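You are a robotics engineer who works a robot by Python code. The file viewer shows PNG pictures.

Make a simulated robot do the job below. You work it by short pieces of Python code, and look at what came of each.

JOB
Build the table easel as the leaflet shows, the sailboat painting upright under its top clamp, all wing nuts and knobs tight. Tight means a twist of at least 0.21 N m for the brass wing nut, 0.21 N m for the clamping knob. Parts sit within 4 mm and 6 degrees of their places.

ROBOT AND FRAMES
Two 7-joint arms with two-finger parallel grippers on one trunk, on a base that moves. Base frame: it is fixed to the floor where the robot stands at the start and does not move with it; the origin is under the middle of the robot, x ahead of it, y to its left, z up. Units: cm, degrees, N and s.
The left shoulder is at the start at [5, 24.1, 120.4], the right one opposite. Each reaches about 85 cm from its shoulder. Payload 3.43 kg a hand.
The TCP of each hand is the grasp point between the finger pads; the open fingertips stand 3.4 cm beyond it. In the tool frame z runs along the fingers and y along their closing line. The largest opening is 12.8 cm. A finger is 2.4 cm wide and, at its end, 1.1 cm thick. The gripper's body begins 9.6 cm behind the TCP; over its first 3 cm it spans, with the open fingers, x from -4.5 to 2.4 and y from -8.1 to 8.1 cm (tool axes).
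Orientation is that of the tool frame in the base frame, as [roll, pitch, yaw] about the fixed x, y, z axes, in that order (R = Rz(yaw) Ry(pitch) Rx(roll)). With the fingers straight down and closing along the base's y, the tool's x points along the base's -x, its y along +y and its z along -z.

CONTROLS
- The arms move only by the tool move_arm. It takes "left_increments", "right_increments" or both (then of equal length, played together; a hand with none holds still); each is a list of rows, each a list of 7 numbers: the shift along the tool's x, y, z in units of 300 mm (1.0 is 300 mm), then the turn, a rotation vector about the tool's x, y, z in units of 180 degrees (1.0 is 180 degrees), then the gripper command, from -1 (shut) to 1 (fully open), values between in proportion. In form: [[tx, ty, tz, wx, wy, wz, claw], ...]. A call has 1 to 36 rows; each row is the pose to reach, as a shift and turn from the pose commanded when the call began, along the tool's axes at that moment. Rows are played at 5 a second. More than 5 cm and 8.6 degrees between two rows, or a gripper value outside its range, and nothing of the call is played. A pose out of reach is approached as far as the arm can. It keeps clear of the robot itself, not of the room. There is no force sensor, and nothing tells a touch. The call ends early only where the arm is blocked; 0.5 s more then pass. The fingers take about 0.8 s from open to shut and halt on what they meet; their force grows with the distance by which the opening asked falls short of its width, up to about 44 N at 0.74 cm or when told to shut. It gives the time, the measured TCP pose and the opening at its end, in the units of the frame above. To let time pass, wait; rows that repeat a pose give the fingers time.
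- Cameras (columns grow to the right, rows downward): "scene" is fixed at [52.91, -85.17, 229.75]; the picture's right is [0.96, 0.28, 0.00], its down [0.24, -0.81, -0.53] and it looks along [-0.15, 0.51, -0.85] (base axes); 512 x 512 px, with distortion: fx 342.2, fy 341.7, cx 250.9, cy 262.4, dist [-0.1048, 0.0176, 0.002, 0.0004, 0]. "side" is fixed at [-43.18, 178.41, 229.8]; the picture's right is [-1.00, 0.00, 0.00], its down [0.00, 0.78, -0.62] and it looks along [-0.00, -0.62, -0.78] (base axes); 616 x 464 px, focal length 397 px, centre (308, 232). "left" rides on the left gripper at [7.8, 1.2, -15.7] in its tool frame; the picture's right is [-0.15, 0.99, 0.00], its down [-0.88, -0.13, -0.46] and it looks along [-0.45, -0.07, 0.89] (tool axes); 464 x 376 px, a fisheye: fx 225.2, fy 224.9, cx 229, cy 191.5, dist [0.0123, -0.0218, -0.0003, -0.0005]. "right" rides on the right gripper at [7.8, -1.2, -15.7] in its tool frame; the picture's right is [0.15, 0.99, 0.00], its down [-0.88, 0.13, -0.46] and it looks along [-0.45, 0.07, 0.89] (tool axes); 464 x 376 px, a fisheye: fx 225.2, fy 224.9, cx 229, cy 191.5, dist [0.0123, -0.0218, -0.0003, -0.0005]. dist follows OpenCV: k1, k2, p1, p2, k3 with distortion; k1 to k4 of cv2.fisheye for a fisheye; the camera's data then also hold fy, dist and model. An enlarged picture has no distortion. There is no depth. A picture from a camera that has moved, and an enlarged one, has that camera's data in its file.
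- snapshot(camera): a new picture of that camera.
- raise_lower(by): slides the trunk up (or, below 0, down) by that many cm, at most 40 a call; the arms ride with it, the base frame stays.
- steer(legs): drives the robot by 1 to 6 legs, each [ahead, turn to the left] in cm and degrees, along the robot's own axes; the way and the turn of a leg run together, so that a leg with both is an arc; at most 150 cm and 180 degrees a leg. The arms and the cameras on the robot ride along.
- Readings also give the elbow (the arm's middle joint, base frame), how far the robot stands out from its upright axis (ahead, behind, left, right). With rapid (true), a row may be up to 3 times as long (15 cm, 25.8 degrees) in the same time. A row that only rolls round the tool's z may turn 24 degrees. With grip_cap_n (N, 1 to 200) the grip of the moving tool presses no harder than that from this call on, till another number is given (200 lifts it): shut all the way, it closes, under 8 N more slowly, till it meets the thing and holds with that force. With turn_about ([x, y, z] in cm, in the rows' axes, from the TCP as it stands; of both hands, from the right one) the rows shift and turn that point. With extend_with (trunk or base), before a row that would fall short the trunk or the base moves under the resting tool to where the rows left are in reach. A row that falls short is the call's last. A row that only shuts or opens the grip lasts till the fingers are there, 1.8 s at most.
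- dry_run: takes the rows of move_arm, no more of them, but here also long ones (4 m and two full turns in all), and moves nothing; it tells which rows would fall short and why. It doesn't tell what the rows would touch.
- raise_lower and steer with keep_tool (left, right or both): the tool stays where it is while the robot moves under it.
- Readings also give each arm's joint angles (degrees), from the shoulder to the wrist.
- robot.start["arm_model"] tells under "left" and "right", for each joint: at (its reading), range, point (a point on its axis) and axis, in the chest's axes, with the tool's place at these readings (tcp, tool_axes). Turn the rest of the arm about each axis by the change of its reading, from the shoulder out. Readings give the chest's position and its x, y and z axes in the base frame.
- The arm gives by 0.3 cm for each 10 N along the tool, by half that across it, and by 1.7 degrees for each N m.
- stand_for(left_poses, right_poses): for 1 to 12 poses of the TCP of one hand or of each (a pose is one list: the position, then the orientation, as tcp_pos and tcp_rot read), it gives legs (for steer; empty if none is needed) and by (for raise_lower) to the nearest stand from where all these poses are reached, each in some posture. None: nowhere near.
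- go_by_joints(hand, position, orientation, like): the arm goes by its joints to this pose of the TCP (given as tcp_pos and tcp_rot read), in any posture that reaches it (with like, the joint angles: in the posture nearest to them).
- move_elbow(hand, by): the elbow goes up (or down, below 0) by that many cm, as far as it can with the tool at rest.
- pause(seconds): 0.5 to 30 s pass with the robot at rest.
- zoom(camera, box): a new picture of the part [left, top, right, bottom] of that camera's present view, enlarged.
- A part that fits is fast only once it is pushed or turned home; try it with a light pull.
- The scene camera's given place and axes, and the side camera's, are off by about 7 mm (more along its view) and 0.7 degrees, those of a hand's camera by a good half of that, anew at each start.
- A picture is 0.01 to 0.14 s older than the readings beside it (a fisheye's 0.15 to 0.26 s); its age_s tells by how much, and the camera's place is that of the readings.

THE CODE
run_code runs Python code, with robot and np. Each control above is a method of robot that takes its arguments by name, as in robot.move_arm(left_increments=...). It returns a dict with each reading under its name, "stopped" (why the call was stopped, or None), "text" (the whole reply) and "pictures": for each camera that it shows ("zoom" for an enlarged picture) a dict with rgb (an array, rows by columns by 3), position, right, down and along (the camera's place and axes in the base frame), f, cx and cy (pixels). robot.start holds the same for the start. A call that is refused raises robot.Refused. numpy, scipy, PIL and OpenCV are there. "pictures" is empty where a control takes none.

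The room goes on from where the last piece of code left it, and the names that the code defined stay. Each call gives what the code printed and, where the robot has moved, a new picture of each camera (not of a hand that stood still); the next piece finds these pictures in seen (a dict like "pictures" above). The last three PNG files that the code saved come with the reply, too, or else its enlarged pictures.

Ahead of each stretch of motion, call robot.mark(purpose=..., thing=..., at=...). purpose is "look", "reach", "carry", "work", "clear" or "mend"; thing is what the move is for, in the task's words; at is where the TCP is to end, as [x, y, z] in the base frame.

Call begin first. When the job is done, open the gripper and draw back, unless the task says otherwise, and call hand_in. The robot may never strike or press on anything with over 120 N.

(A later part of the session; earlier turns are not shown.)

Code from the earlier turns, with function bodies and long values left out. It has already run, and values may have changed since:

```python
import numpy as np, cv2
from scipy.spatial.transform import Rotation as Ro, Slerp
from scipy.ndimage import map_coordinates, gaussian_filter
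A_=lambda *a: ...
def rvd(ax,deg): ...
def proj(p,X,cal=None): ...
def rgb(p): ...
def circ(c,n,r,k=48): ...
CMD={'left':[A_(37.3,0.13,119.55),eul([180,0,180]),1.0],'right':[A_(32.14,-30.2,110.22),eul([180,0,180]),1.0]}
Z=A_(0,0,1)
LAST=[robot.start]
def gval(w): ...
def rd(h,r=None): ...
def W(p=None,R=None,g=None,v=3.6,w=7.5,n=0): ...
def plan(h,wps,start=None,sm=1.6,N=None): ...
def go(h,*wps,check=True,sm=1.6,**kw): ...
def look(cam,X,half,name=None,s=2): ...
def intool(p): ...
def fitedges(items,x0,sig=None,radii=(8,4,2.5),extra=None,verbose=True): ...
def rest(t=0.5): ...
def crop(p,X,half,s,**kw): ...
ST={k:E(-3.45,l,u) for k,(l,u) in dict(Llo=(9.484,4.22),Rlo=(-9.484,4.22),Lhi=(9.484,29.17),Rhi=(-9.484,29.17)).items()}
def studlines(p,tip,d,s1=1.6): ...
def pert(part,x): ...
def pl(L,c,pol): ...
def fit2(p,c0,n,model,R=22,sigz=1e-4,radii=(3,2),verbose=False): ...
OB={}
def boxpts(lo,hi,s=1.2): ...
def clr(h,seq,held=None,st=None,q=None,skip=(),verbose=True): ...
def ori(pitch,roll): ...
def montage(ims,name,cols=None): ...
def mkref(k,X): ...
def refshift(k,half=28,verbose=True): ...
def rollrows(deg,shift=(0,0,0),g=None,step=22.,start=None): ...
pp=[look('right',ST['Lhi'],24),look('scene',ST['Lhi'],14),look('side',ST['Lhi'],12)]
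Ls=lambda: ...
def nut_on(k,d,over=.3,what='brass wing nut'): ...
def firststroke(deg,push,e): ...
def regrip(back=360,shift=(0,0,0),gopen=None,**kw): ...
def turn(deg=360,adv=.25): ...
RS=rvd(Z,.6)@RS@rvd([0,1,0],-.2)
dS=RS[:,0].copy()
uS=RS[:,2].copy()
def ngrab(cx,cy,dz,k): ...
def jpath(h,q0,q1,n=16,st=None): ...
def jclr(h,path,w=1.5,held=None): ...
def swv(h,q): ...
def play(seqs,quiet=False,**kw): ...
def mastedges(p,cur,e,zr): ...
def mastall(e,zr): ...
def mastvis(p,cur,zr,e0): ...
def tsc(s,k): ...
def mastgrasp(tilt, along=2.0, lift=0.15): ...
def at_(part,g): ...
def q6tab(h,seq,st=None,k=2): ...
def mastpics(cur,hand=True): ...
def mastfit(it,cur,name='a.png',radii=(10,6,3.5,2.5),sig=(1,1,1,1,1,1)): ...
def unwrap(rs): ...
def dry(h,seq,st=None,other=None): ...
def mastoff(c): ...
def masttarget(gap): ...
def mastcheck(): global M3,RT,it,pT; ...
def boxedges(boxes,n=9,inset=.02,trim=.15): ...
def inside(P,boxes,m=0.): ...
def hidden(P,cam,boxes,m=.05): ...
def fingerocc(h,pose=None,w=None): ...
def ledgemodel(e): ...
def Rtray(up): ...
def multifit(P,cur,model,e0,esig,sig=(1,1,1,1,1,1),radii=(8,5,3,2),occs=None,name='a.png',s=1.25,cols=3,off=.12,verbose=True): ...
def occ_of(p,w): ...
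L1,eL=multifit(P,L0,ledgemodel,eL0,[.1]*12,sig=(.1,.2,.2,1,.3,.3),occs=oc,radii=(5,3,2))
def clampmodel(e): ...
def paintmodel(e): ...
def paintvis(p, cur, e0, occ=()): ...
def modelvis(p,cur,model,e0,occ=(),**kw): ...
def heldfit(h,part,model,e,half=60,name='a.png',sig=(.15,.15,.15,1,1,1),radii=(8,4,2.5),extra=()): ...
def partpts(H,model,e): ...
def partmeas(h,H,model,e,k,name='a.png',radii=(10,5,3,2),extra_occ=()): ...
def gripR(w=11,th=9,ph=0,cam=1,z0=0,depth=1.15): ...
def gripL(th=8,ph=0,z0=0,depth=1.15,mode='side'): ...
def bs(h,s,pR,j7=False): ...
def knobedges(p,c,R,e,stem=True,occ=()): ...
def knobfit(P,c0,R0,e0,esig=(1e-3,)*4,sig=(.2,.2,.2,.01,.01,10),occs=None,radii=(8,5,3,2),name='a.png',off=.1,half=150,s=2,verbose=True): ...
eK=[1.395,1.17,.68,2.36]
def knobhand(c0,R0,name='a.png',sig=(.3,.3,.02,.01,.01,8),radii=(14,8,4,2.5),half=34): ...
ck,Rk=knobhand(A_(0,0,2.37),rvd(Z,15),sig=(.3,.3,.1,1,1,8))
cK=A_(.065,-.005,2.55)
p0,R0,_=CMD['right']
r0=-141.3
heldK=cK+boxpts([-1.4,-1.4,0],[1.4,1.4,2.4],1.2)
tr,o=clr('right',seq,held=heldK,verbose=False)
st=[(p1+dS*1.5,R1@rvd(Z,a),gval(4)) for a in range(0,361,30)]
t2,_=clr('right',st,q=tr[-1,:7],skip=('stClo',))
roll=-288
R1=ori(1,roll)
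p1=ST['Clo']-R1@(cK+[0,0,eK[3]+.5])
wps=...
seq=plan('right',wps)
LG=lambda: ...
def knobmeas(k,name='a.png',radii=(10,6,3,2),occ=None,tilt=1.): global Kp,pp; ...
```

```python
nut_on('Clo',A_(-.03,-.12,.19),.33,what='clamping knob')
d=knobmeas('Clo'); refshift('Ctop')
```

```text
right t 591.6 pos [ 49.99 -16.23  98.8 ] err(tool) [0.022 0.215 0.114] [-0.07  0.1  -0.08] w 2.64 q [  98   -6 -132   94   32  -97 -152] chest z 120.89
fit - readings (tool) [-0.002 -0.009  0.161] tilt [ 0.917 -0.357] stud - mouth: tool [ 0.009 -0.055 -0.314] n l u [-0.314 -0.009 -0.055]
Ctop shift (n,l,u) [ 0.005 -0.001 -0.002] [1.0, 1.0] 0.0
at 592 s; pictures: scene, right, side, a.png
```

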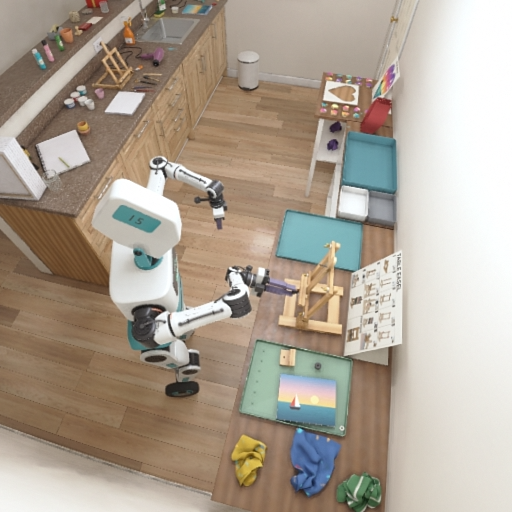

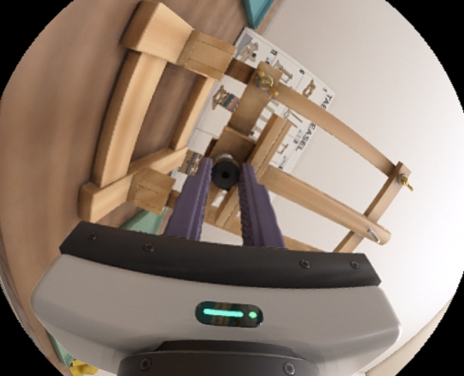

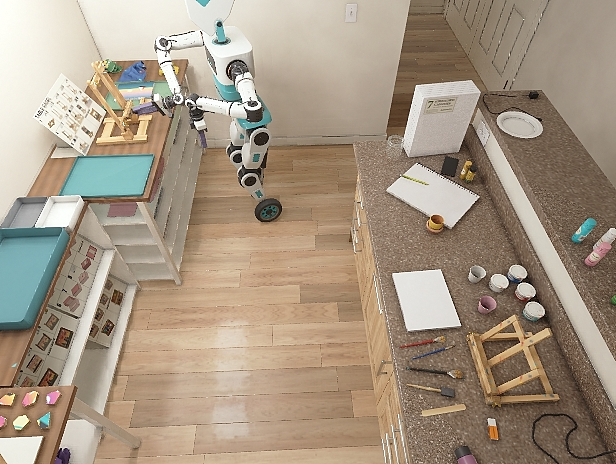

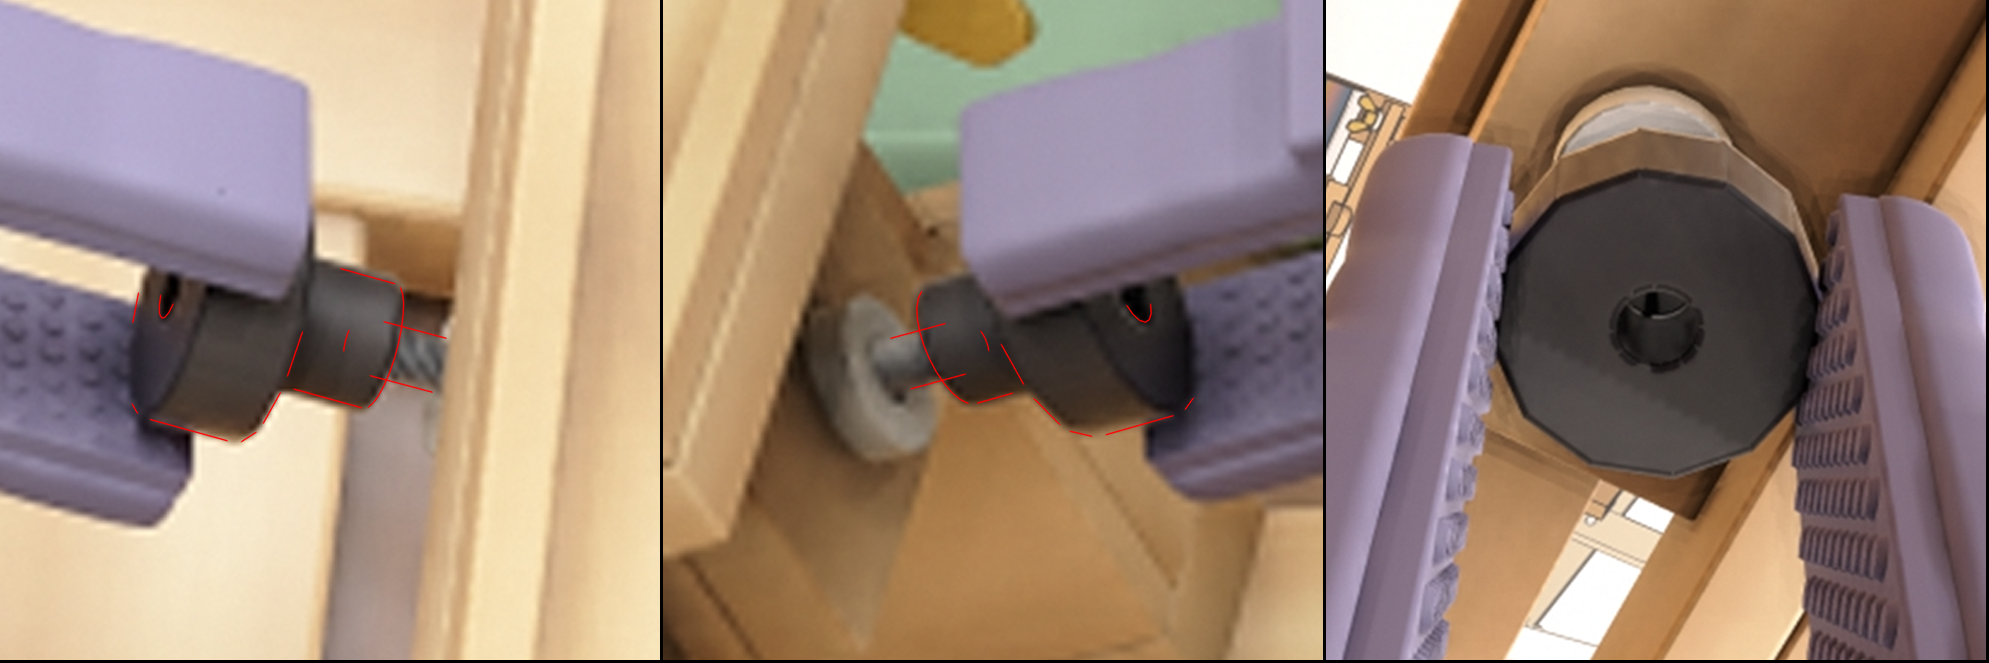

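```python
pc,Rc=CMD['right'][:2]
go('right',W(pc+dS*.33,v=.25),sm=1); rest()
d=knobmeas('Clo'); refshift('Ctop'); refshift('Llow')
```

```text
right t 593.0 pos [ 50.25 -16.29  98.73] err(tool) [-0.056  0.177  0.046] [ 0.03  0.07 -0.18] w 2.64 q [  98   -6 -132   93   32  -96 -152] chest z 120.89
fit - readings (tool) [0.026 0.05  0.149] tilt [ 1.189 -0.301] stud - mouth: tool [ 0.031 -0.068 -0.563] n l u [-0.564  0.007 -0.073]
Ctop shift (n,l,u) [ 0.034 -0.002  0.003] [0.99, 0.98] 0.0
Llow shift (n,l,u) [ 0.007 -0.001  0.005] [0.99, 1.0] 0.0
at 593 s; pictures: scene, side, a.png
```

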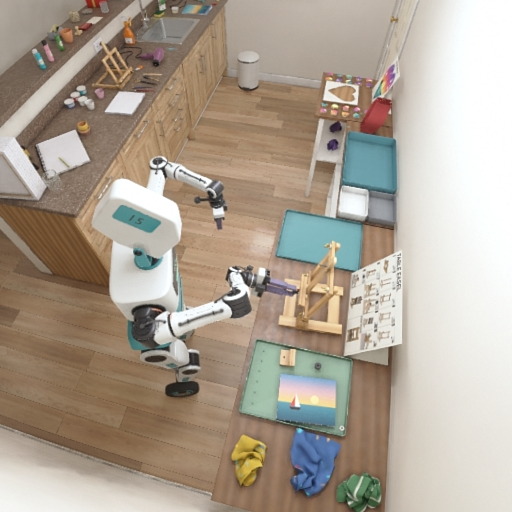

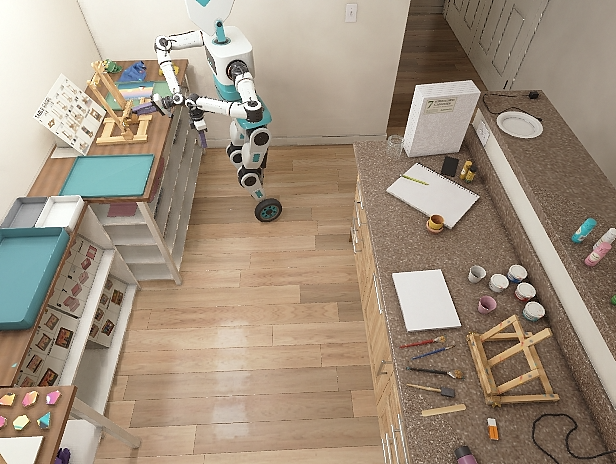

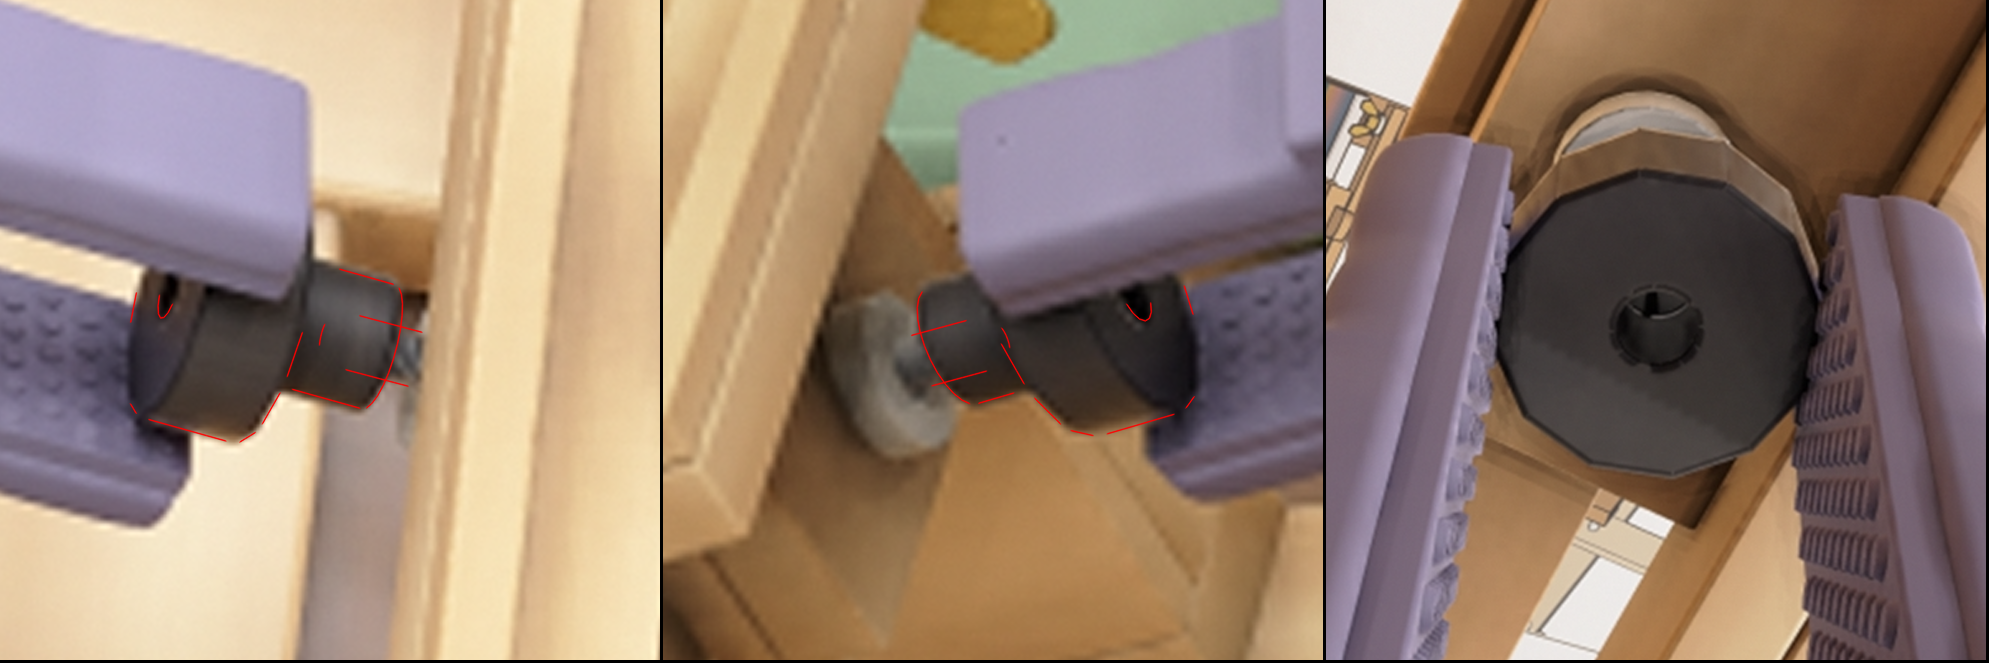

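```python
pc,Rc=CMD['right'][:2]
go('right',W(pc+dS*.26-uS*.06,v=.25),sm=1); rest()
d=knobmeas('Clo'); refshift('Ctop'); refshift('Llow')
```

```text
right t 594.3 pos [ 50.51 -16.2   98.68] err(tool) [-0.017  0.263  0.058] [-0.1   0.24  0.09] w 2.64 q [  98   -6 -132   93   31  -96 -152] chest z 120.89
fit - readings (tool) [-0.029 -0.032  0.196] tilt [ 0.954 -0.167] stud - mouth: tool [ 0.039 -0.008 -0.867] n l u [-0.867  0.03  -0.021]
Ctop shift (n,l,u) [ 0.007 -0.004 -0.003] [0.99, 1.0] 0.0
Llow shift (n,l,u) [ 0.002 -0.001  0.002] [1.0, 1.0] 0.1
at 595 s; pictures: scene, side, a.png
```

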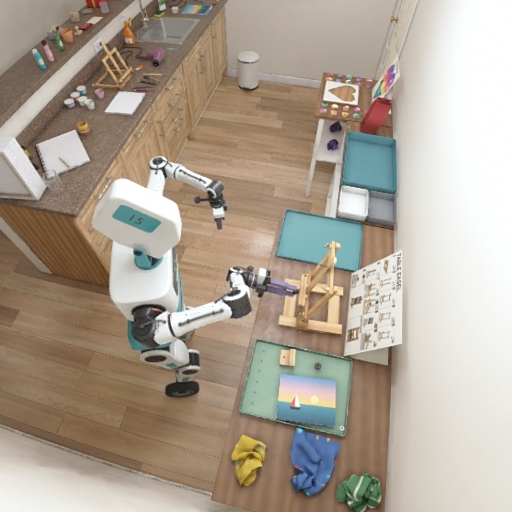

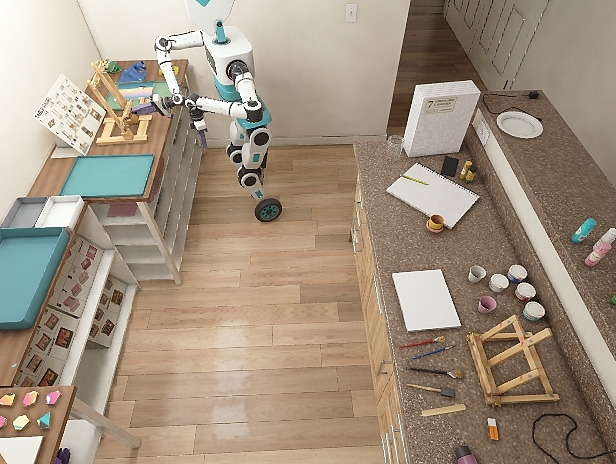

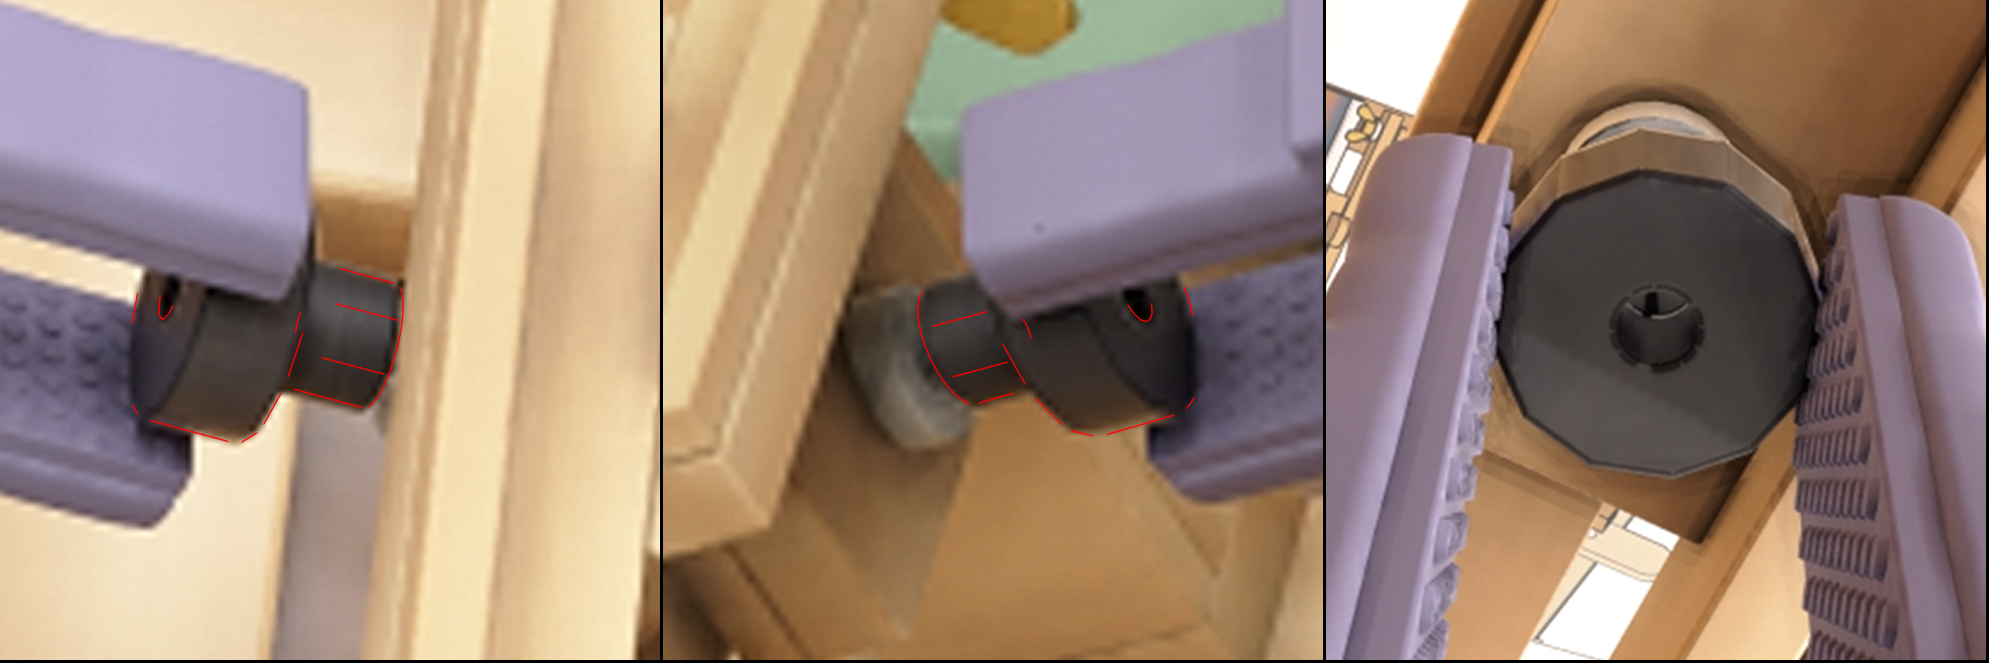

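```python
sq=firststroke(360,.08,cK); n=len(sq)
sq=[(p+uS*.09*min(1,(i+1)/5),R,g) for i,(p,R,g) in enumerate(sq)]
play({'right':sq}); rest()
d=knobmeas('Clo'); refshift('Ctop'); refshift('Llow')
```

```text
right t 598.7 pos [ 50.74 -16.09  98.51] err(tool) [0.129 0.097 0.149] [ 0.12 -0.16  0.08] w 2.6 q [ 29  -3 -52  92 -51 -82 138] chest z 120.83
fit - readings (tool) [-0.097  0.04   0.098] tilt [ 1.097 -1.035] stud - mouth: tool [ 0.044  0.014 -1.034] n l u [-1.034  0.048  0.003]
Ctop shift (n,l,u) [ 0.041 -0.012 -0.001] [0.98, 0.98] 0.0
Llow shift (n,l,u) [ 0.005 -0.007  0.008] [0.99, 1.0] 0.1
at 599 s; pictures: scene, side, a.png
```

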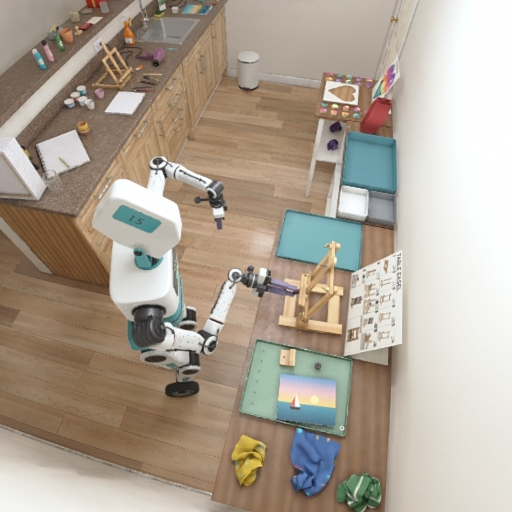

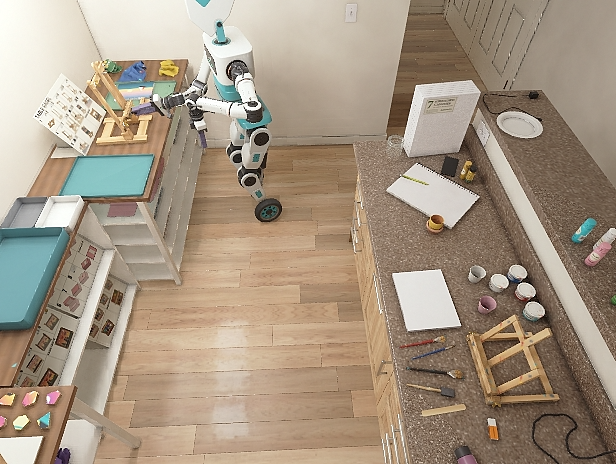

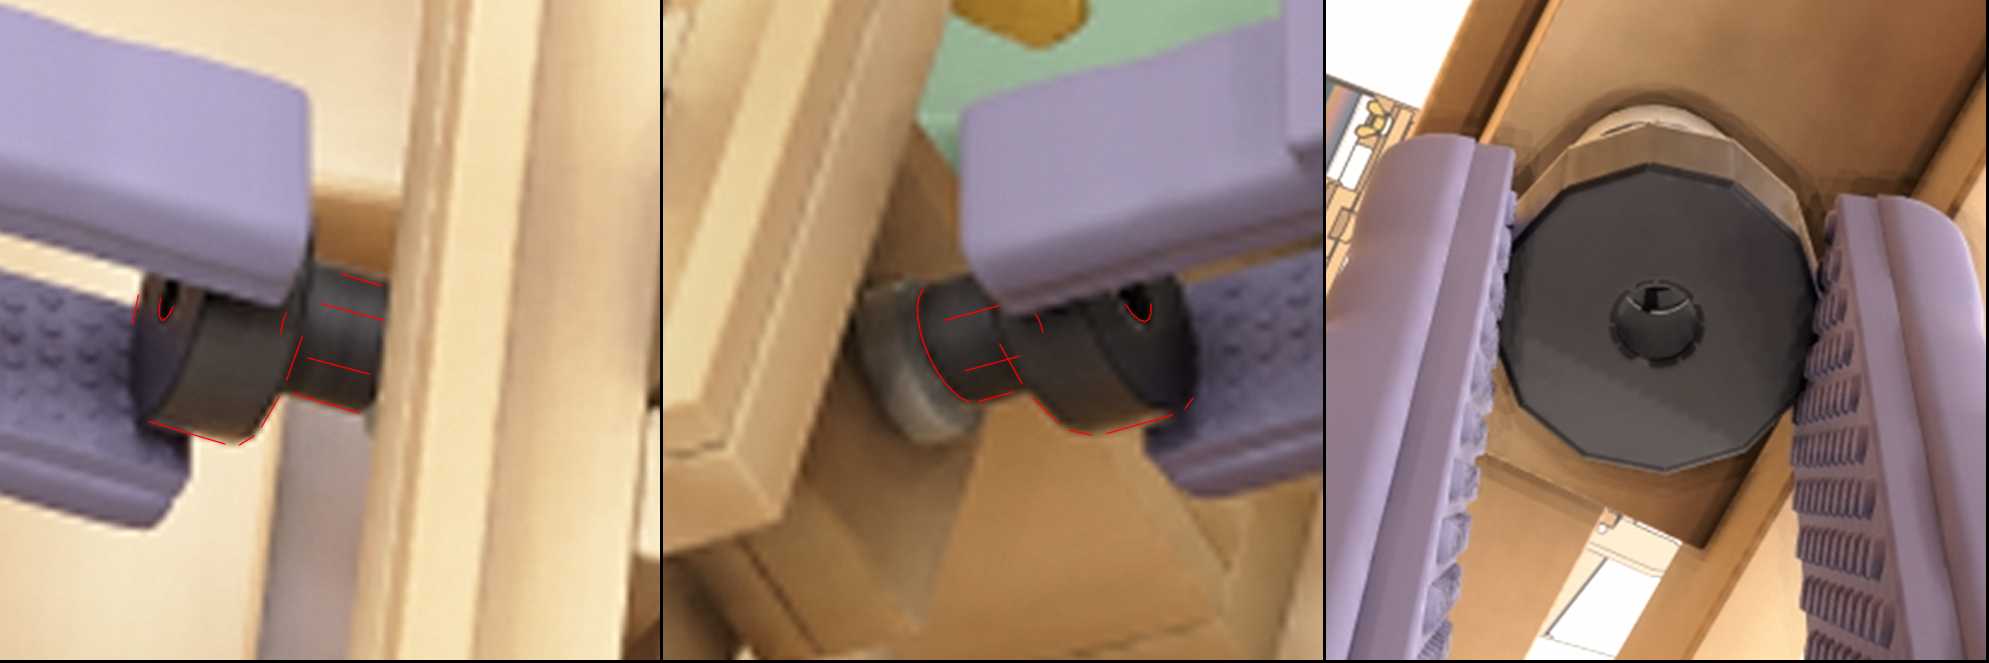

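```python
R_=CMD['right'][1]
w=regrip(shift=R_@A_(.05,0,0)+dS*.12)
rest(); ck,Rk=knobhand(A_(0,0,2.45),rvd(Z,16),name=None,sig=(.2,.2,.1,.01,.01,8),radii=(8,4,2.5)); cK=ck.copy()
d=knobmeas('Clo',name=None)
turn(360,adv=.08); rest()
ck,Rk=knobhand(cK,Rk,name=None,sig=(.2,.2,.1,.01,.01,8),radii=(8,4,2.5)); cK=ck.copy()
d=knobmeas('Clo'); refshift('Ctop'); refshift('Llow')
```

```text
right t 605.4 pos [ 50.74 -16.17  98.33] err(tool) [ 0.058 -0.096  0.061] [-0.07  0.05 -0.27] w 2.58 q [  98   -6 -132   92   32  -96 -153] chest z 120.72
knob in tool [ 0.032 -0.024  2.515] turn [-0.    -0.    19.538]
fit - readings (tool) [-0.041  0.243  0.087] tilt [ 0.832 -0.593] stud - mouth: tool [ 0.016 -0.001 -1.023] n l u [-1.023  0.013 -0.007]
right t 609.8 pos [ 50.94 -16.17  98.41] err(tool) [0.001 0.013 0.158] [-0.01 -0.04  0.16] w 2.56 q [ 29  -3 -52  92 -51 -82 138] chest z 120.74
knob in tool [ 0.043 -0.014  2.483] turn [-0.    -0.    21.346]
fit - readings (tool) [-0.068  0.108  0.042] tilt [ 1.498 -0.849] stud - mouth: tool [ 0.101  0.042 -1.137] n l u [-1.137  0.11   0.015]
Ctop shift (n,l,u) [ 0.081 -0.056  0.015] [0.99, 0.98] 0.1
Llow shift (n,l,u) [-0.019 -0.072 -0.   ] [0.98, 0.98] 0.1
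at 610 s; pictures: scene, side, a.png
```

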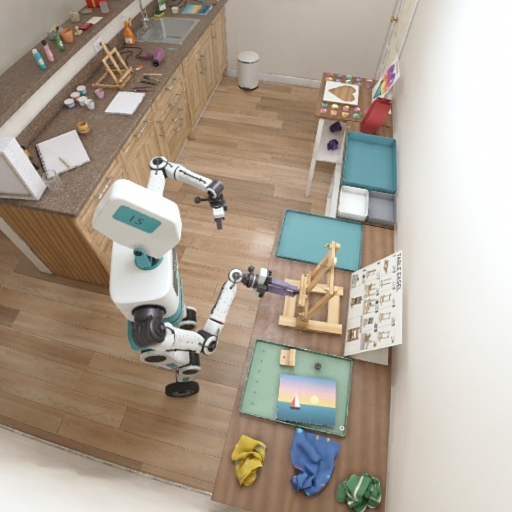

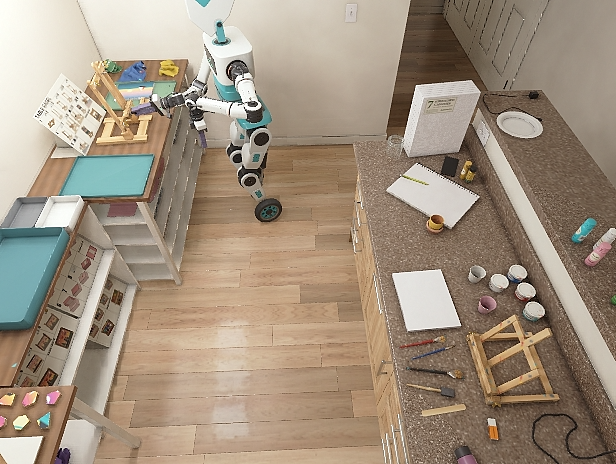

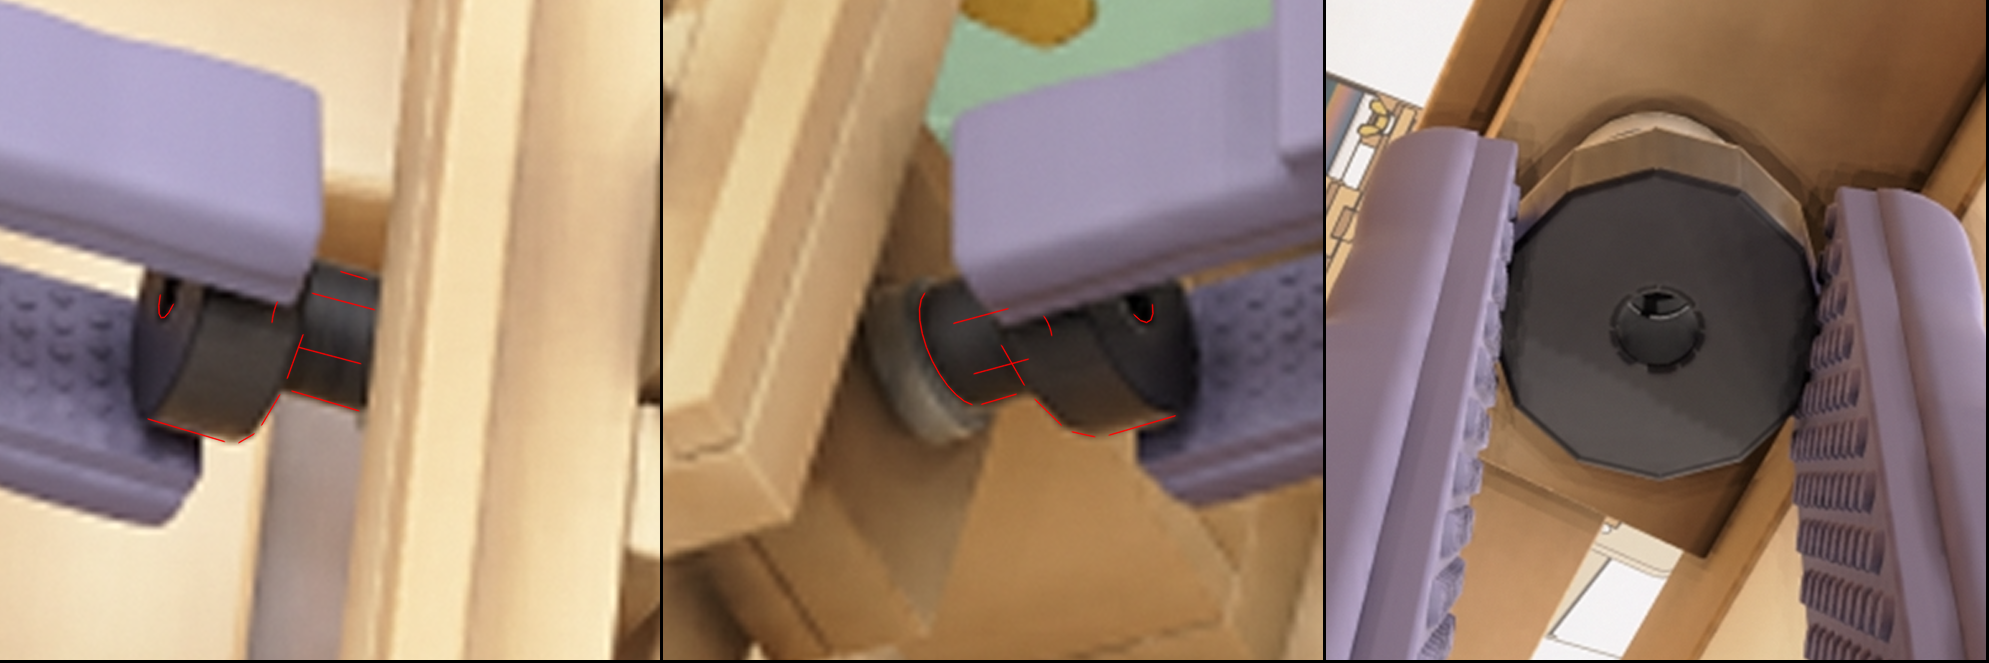

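```python
def kturn(a):
    """the knob's turn in the grip (deg, mod 30), from the hand camera"""
    pT,RT=rd('right'); q=intool(look('right',pT+RT@cK,34)); g=gaussian_filter(rgb(q).astype(float).mean(2),1.)
    ang_=np.radians(np.arange(0,360,1.)); out=[]
    rr=np.arange(1.2,1.5,.005); P=cK+np.stack([np.outer(np.cos(ang_),rr),np.outer(np.sin(ang_),rr),np.zeros((360,len(rr)))+.03],-1)
    uv=proj(q,P.reshape(-1,3))-.5; I=map_coordinates(g,[uv[:,1],uv[:,0]],order=1).reshape(360,-1)
    gr=np.abs(np.gradient(gaussian_filter(I,(1,2)),axis=1)); r=rr[gr.argmax(1)]; use=np.abs(np.cos(ang_))>.7
    r=r-gaussian_filter(r,12,mode='wrap'); r=np.clip(r,-.04,.04)
    return np.degrees(np.angle((r*np.exp(12j*ang_))[use].sum()))/12%30
def ksnug(n,step=45,adv=.08):
    k0=kturn(0); print('start',round(k0,1))
    for i in range(n):
        r=play({'right':rollrows(step,dS*adv*step/360,step=23.5)},quiet=True); rest(.5)
        p,R=rd('right'); e=np.degrees(Ro.from_matrix(CMD['right'][1].T@R).as_rotvec()); k=kturn(0); dk=(k-k0+15)%30-15
        print((i+1)*step,'w',r['right_gripper_width'],'roll err',e[2].round(2),'knob in grip',round(k,1),'q7',round(r['right_joint angles'][6]))
        if abs(dk)>3.5 or e[2]<-.55: return True
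        k0=k
    return False
print(kturn(0))
```

```text
21.618074730792394
at 610 s; pictures: 1858_zoom.png
```

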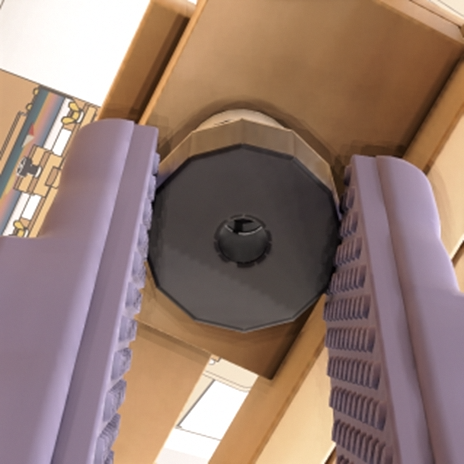

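```python
w=regrip(353.5,shift=RS@A_(-.02,0,0),grip_cap_n=10); rest()
ck,Rk=knobhand(cK,rvd(Z,15),name=None,sig=(.2,.2,.1,.01,.01,8),radii=(8,4,2.5)); cK=ck.copy()
s=ksnug(1,step=200)
if not s: s=ksnug(2,step=80)
print(s)
d=knobmeas('Clo'); refshift('Ctop'); refshift('Llow')
```

```text
right t 616.0 pos [ 50.91 -16.1   98.53] err(tool) [0.051 0.137 0.129] [ 0.04  0.02 -0.09] w 2.65 q [  97   -4 -130   92   30  -96 -148] chest z 120.7
knob in tool [-0.035 -0.016  2.532] turn [-0.001 -0.    15.136]
start 16.3
200 w 2.61 roll err 0.2 knob in grip 16.5 q7 8
start 16.5
80 w 2.6 roll err -0.01 knob in grip 22.1 q7 74
True
fit - readings (tool) [0.137 0.123 0.114] tilt [ 0.365 -1.46 ] stud - mouth: tool [ 0.03   0.024 -1.217] n l u [-1.217  0.024 -0.027]
Ctop shift (n,l,u) [ 0.052 -0.012  0.001] [0.99, 0.98] 0.1
Llow shift (n,l,u) [-0.    -0.022  0.003] [0.98, 0.99] 0.0
at 621 s; pictures: scene, right, side, a.png
```

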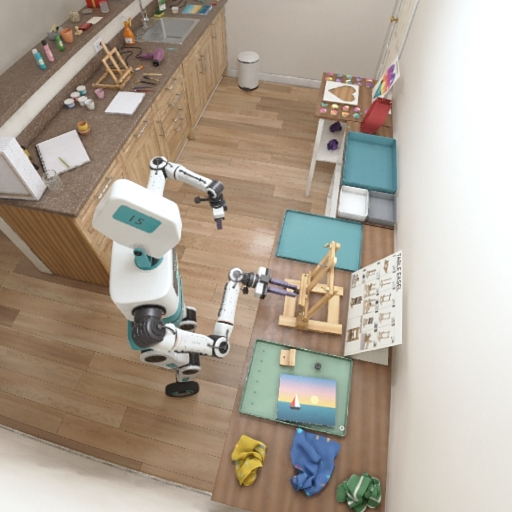

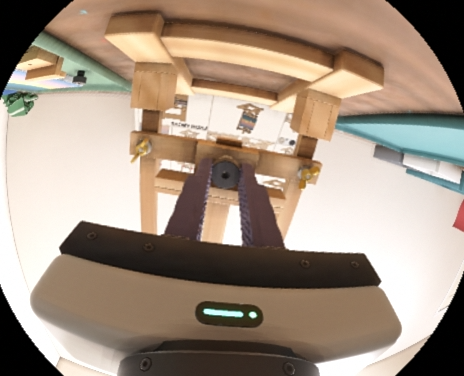

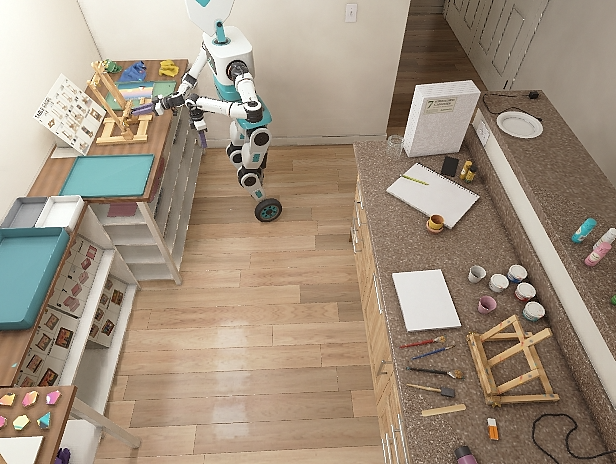

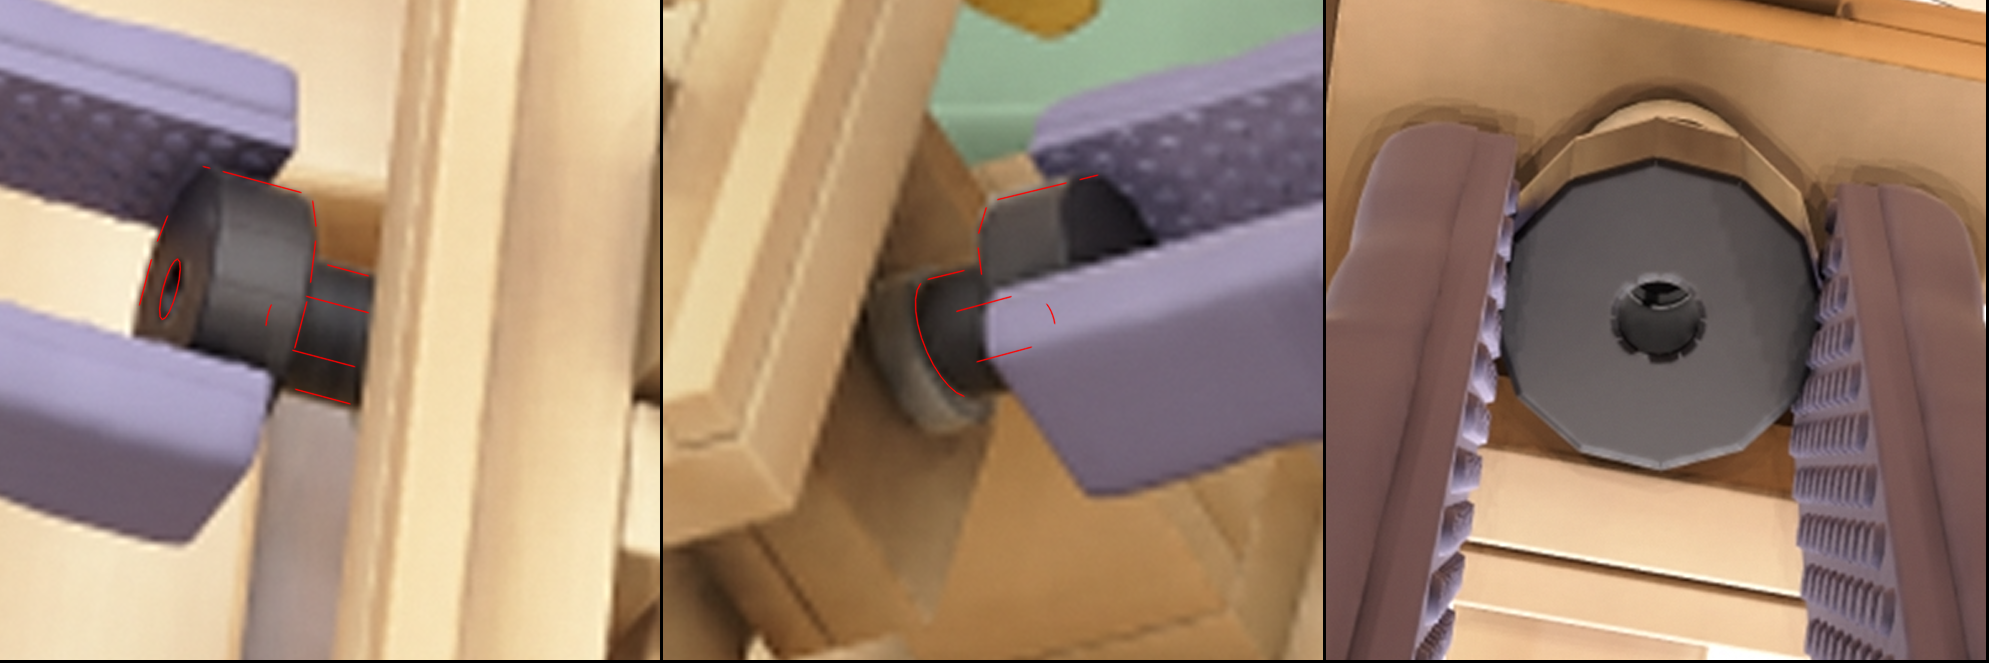

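```python
def kpat():
    """angular pattern round the knob's hole"""
    pT,RT=rd('right'); q=intool(look('right',pT+RT@cK,14)); g=gaussian_filter(rgb(q).astype(float).mean(2),1.)
    c=fit2(q,cK,Z,lambda c:[pl(circ(c,Z,.33,24),c,1)],R=25)
    a=np.radians(np.arange(0,360,1.)); rr=np.arange(.34,.42,.01); P=c+np.stack([np.outer(np.cos(a),rr),np.outer(np.sin(a),rr),np.zeros((360,len(rr)))],-1)
    uv=proj(q,P.reshape(-1,3))-.5; I=map_coordinates(g,[uv[:,1],uv[:,0]],order=1).reshape(360,-1).mean(1)
    I=I-gaussian_filter(I,15,mode='wrap'); return I/np.linalg.norm(I),crop(q,c,110,2)
def kslip(a,b):
    cc=np.real(np.fft.ifft(np.fft.fft(b)*np.conj(np.fft.fft(a)))); i=cc.argmax(); return (i+180)%360-180,round(float(cc[i]),2)
KIM=[]
def ksnug(steps,adv=.08):
    a0,im=kpat(); KIM[:]=[im]; done=0
    for st in steps:
        r=play({'right':rollrows(st,dS*adv*st/360,step=23.5)},quiet=True); rest(.5); done+=st
        p,R=rd('right'); e=np.degrees(Ro.from_matrix(CMD['right'][1].T@R).as_rotvec()); a1,im=kpat(); KIM.append(im); s=kslip(a0,a1)
        print(done,'w',r['right_gripper_width'],'roll err',e[2].round(2),'slip',s,'knob in grip',round(kturn(0),1),'q7',round(r['right_joint angles'][6]))
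        if s[0]<-5 or e[2]<-.55: return True
        a0=a1
    return False
print(ksnug([85])); montage(KIM,'a.png')
```

```text
85 w 2.59 roll err -0.17 slip (np.int64(100), 0.35) knob in grip 21.6 q7 147
False
at 623 s; pictures: scene, right, side, a.png
```

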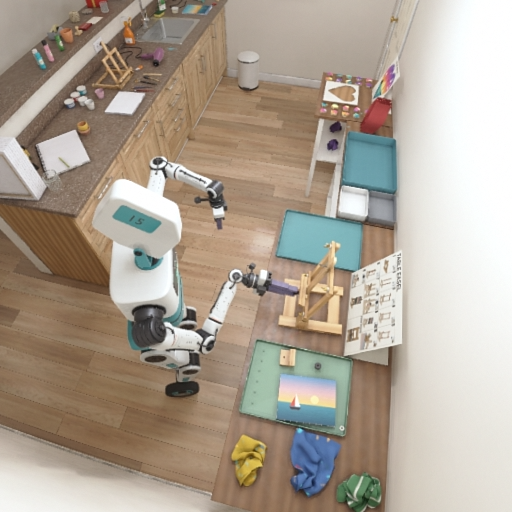

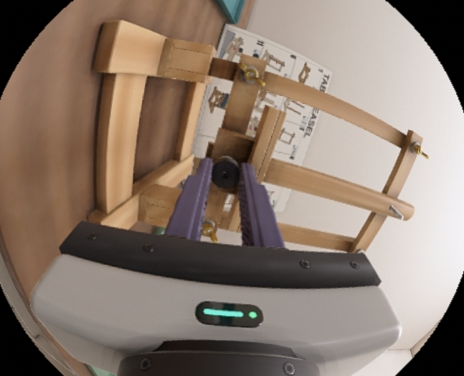

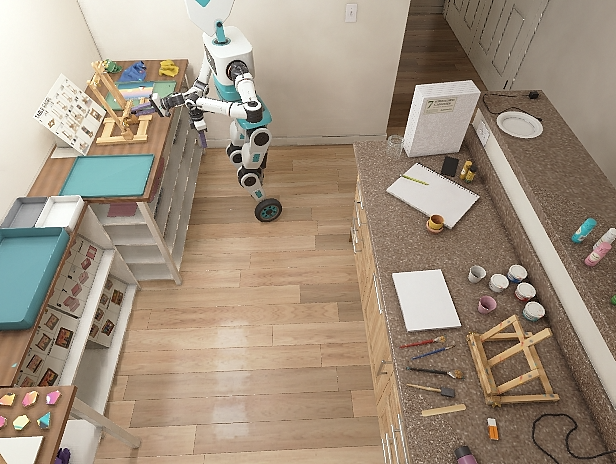

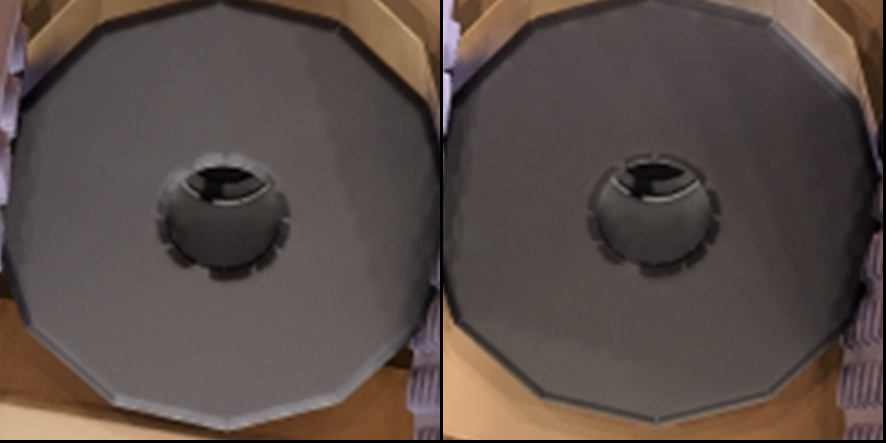

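```python
def ksnug(steps,adv=.08):
    KIM[:]=[kpat()[1]]; done=0; k0=kturn(0); w0=LAST[0]['right_gripper_width']
    for st in steps:
        r=play({'right':rollrows(st,dS*adv*st/360,step=23.5)},quiet=True); rest(.5); done+=st
        p,R=rd('right'); e=np.degrees(Ro.from_matrix(CMD['right'][1].T@R).as_rotvec()); KIM.append(kpat()[1]); k=kturn(0); dk=(k-k0+21)%30-21; w=r['right_gripper_width']
        print(done,'w',w,'roll err',e[2].round(2),'knob in grip',round(k,1),'q7',round(r['right_joint angles'][6]))
        if dk<-5 or e[2]<-.5 or w>w0+.06: return True
        k0=k
    return False
w=regrip(353.5,shift=RS@A_(-.02,0,0)); rest()
print(ksnug([45]*6)); montage(KIM,'a.png',4)
```

```text
right t 628.4 pos [ 51.13 -16.13  98.33] err(tool) [ 0.026 -0.023  0.323] [-0.   -0.02 -0.1 ] w 2.65 q [  94   -3 -128   92   26  -98 -138] chest z 120.92
45 w 2.65 roll err 0.07 knob in grip 14.9 q7 -104
90 w 2.63 roll err -0.16 knob in grip 16.0 q7 -68
135 w 2.62 roll err -0.13 knob in grip 17.1 q7 -34
180 w 2.62 roll err -0.1 knob in grip 16.4 q7 2
225 w 2.62 roll err -0.14 knob in grip 17.6 q7 38
270 w 2.62 roll err 0.09 knob in grip 18.5 q7 75
False
at 637 s; pictures: scene, right, side, a.png
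```

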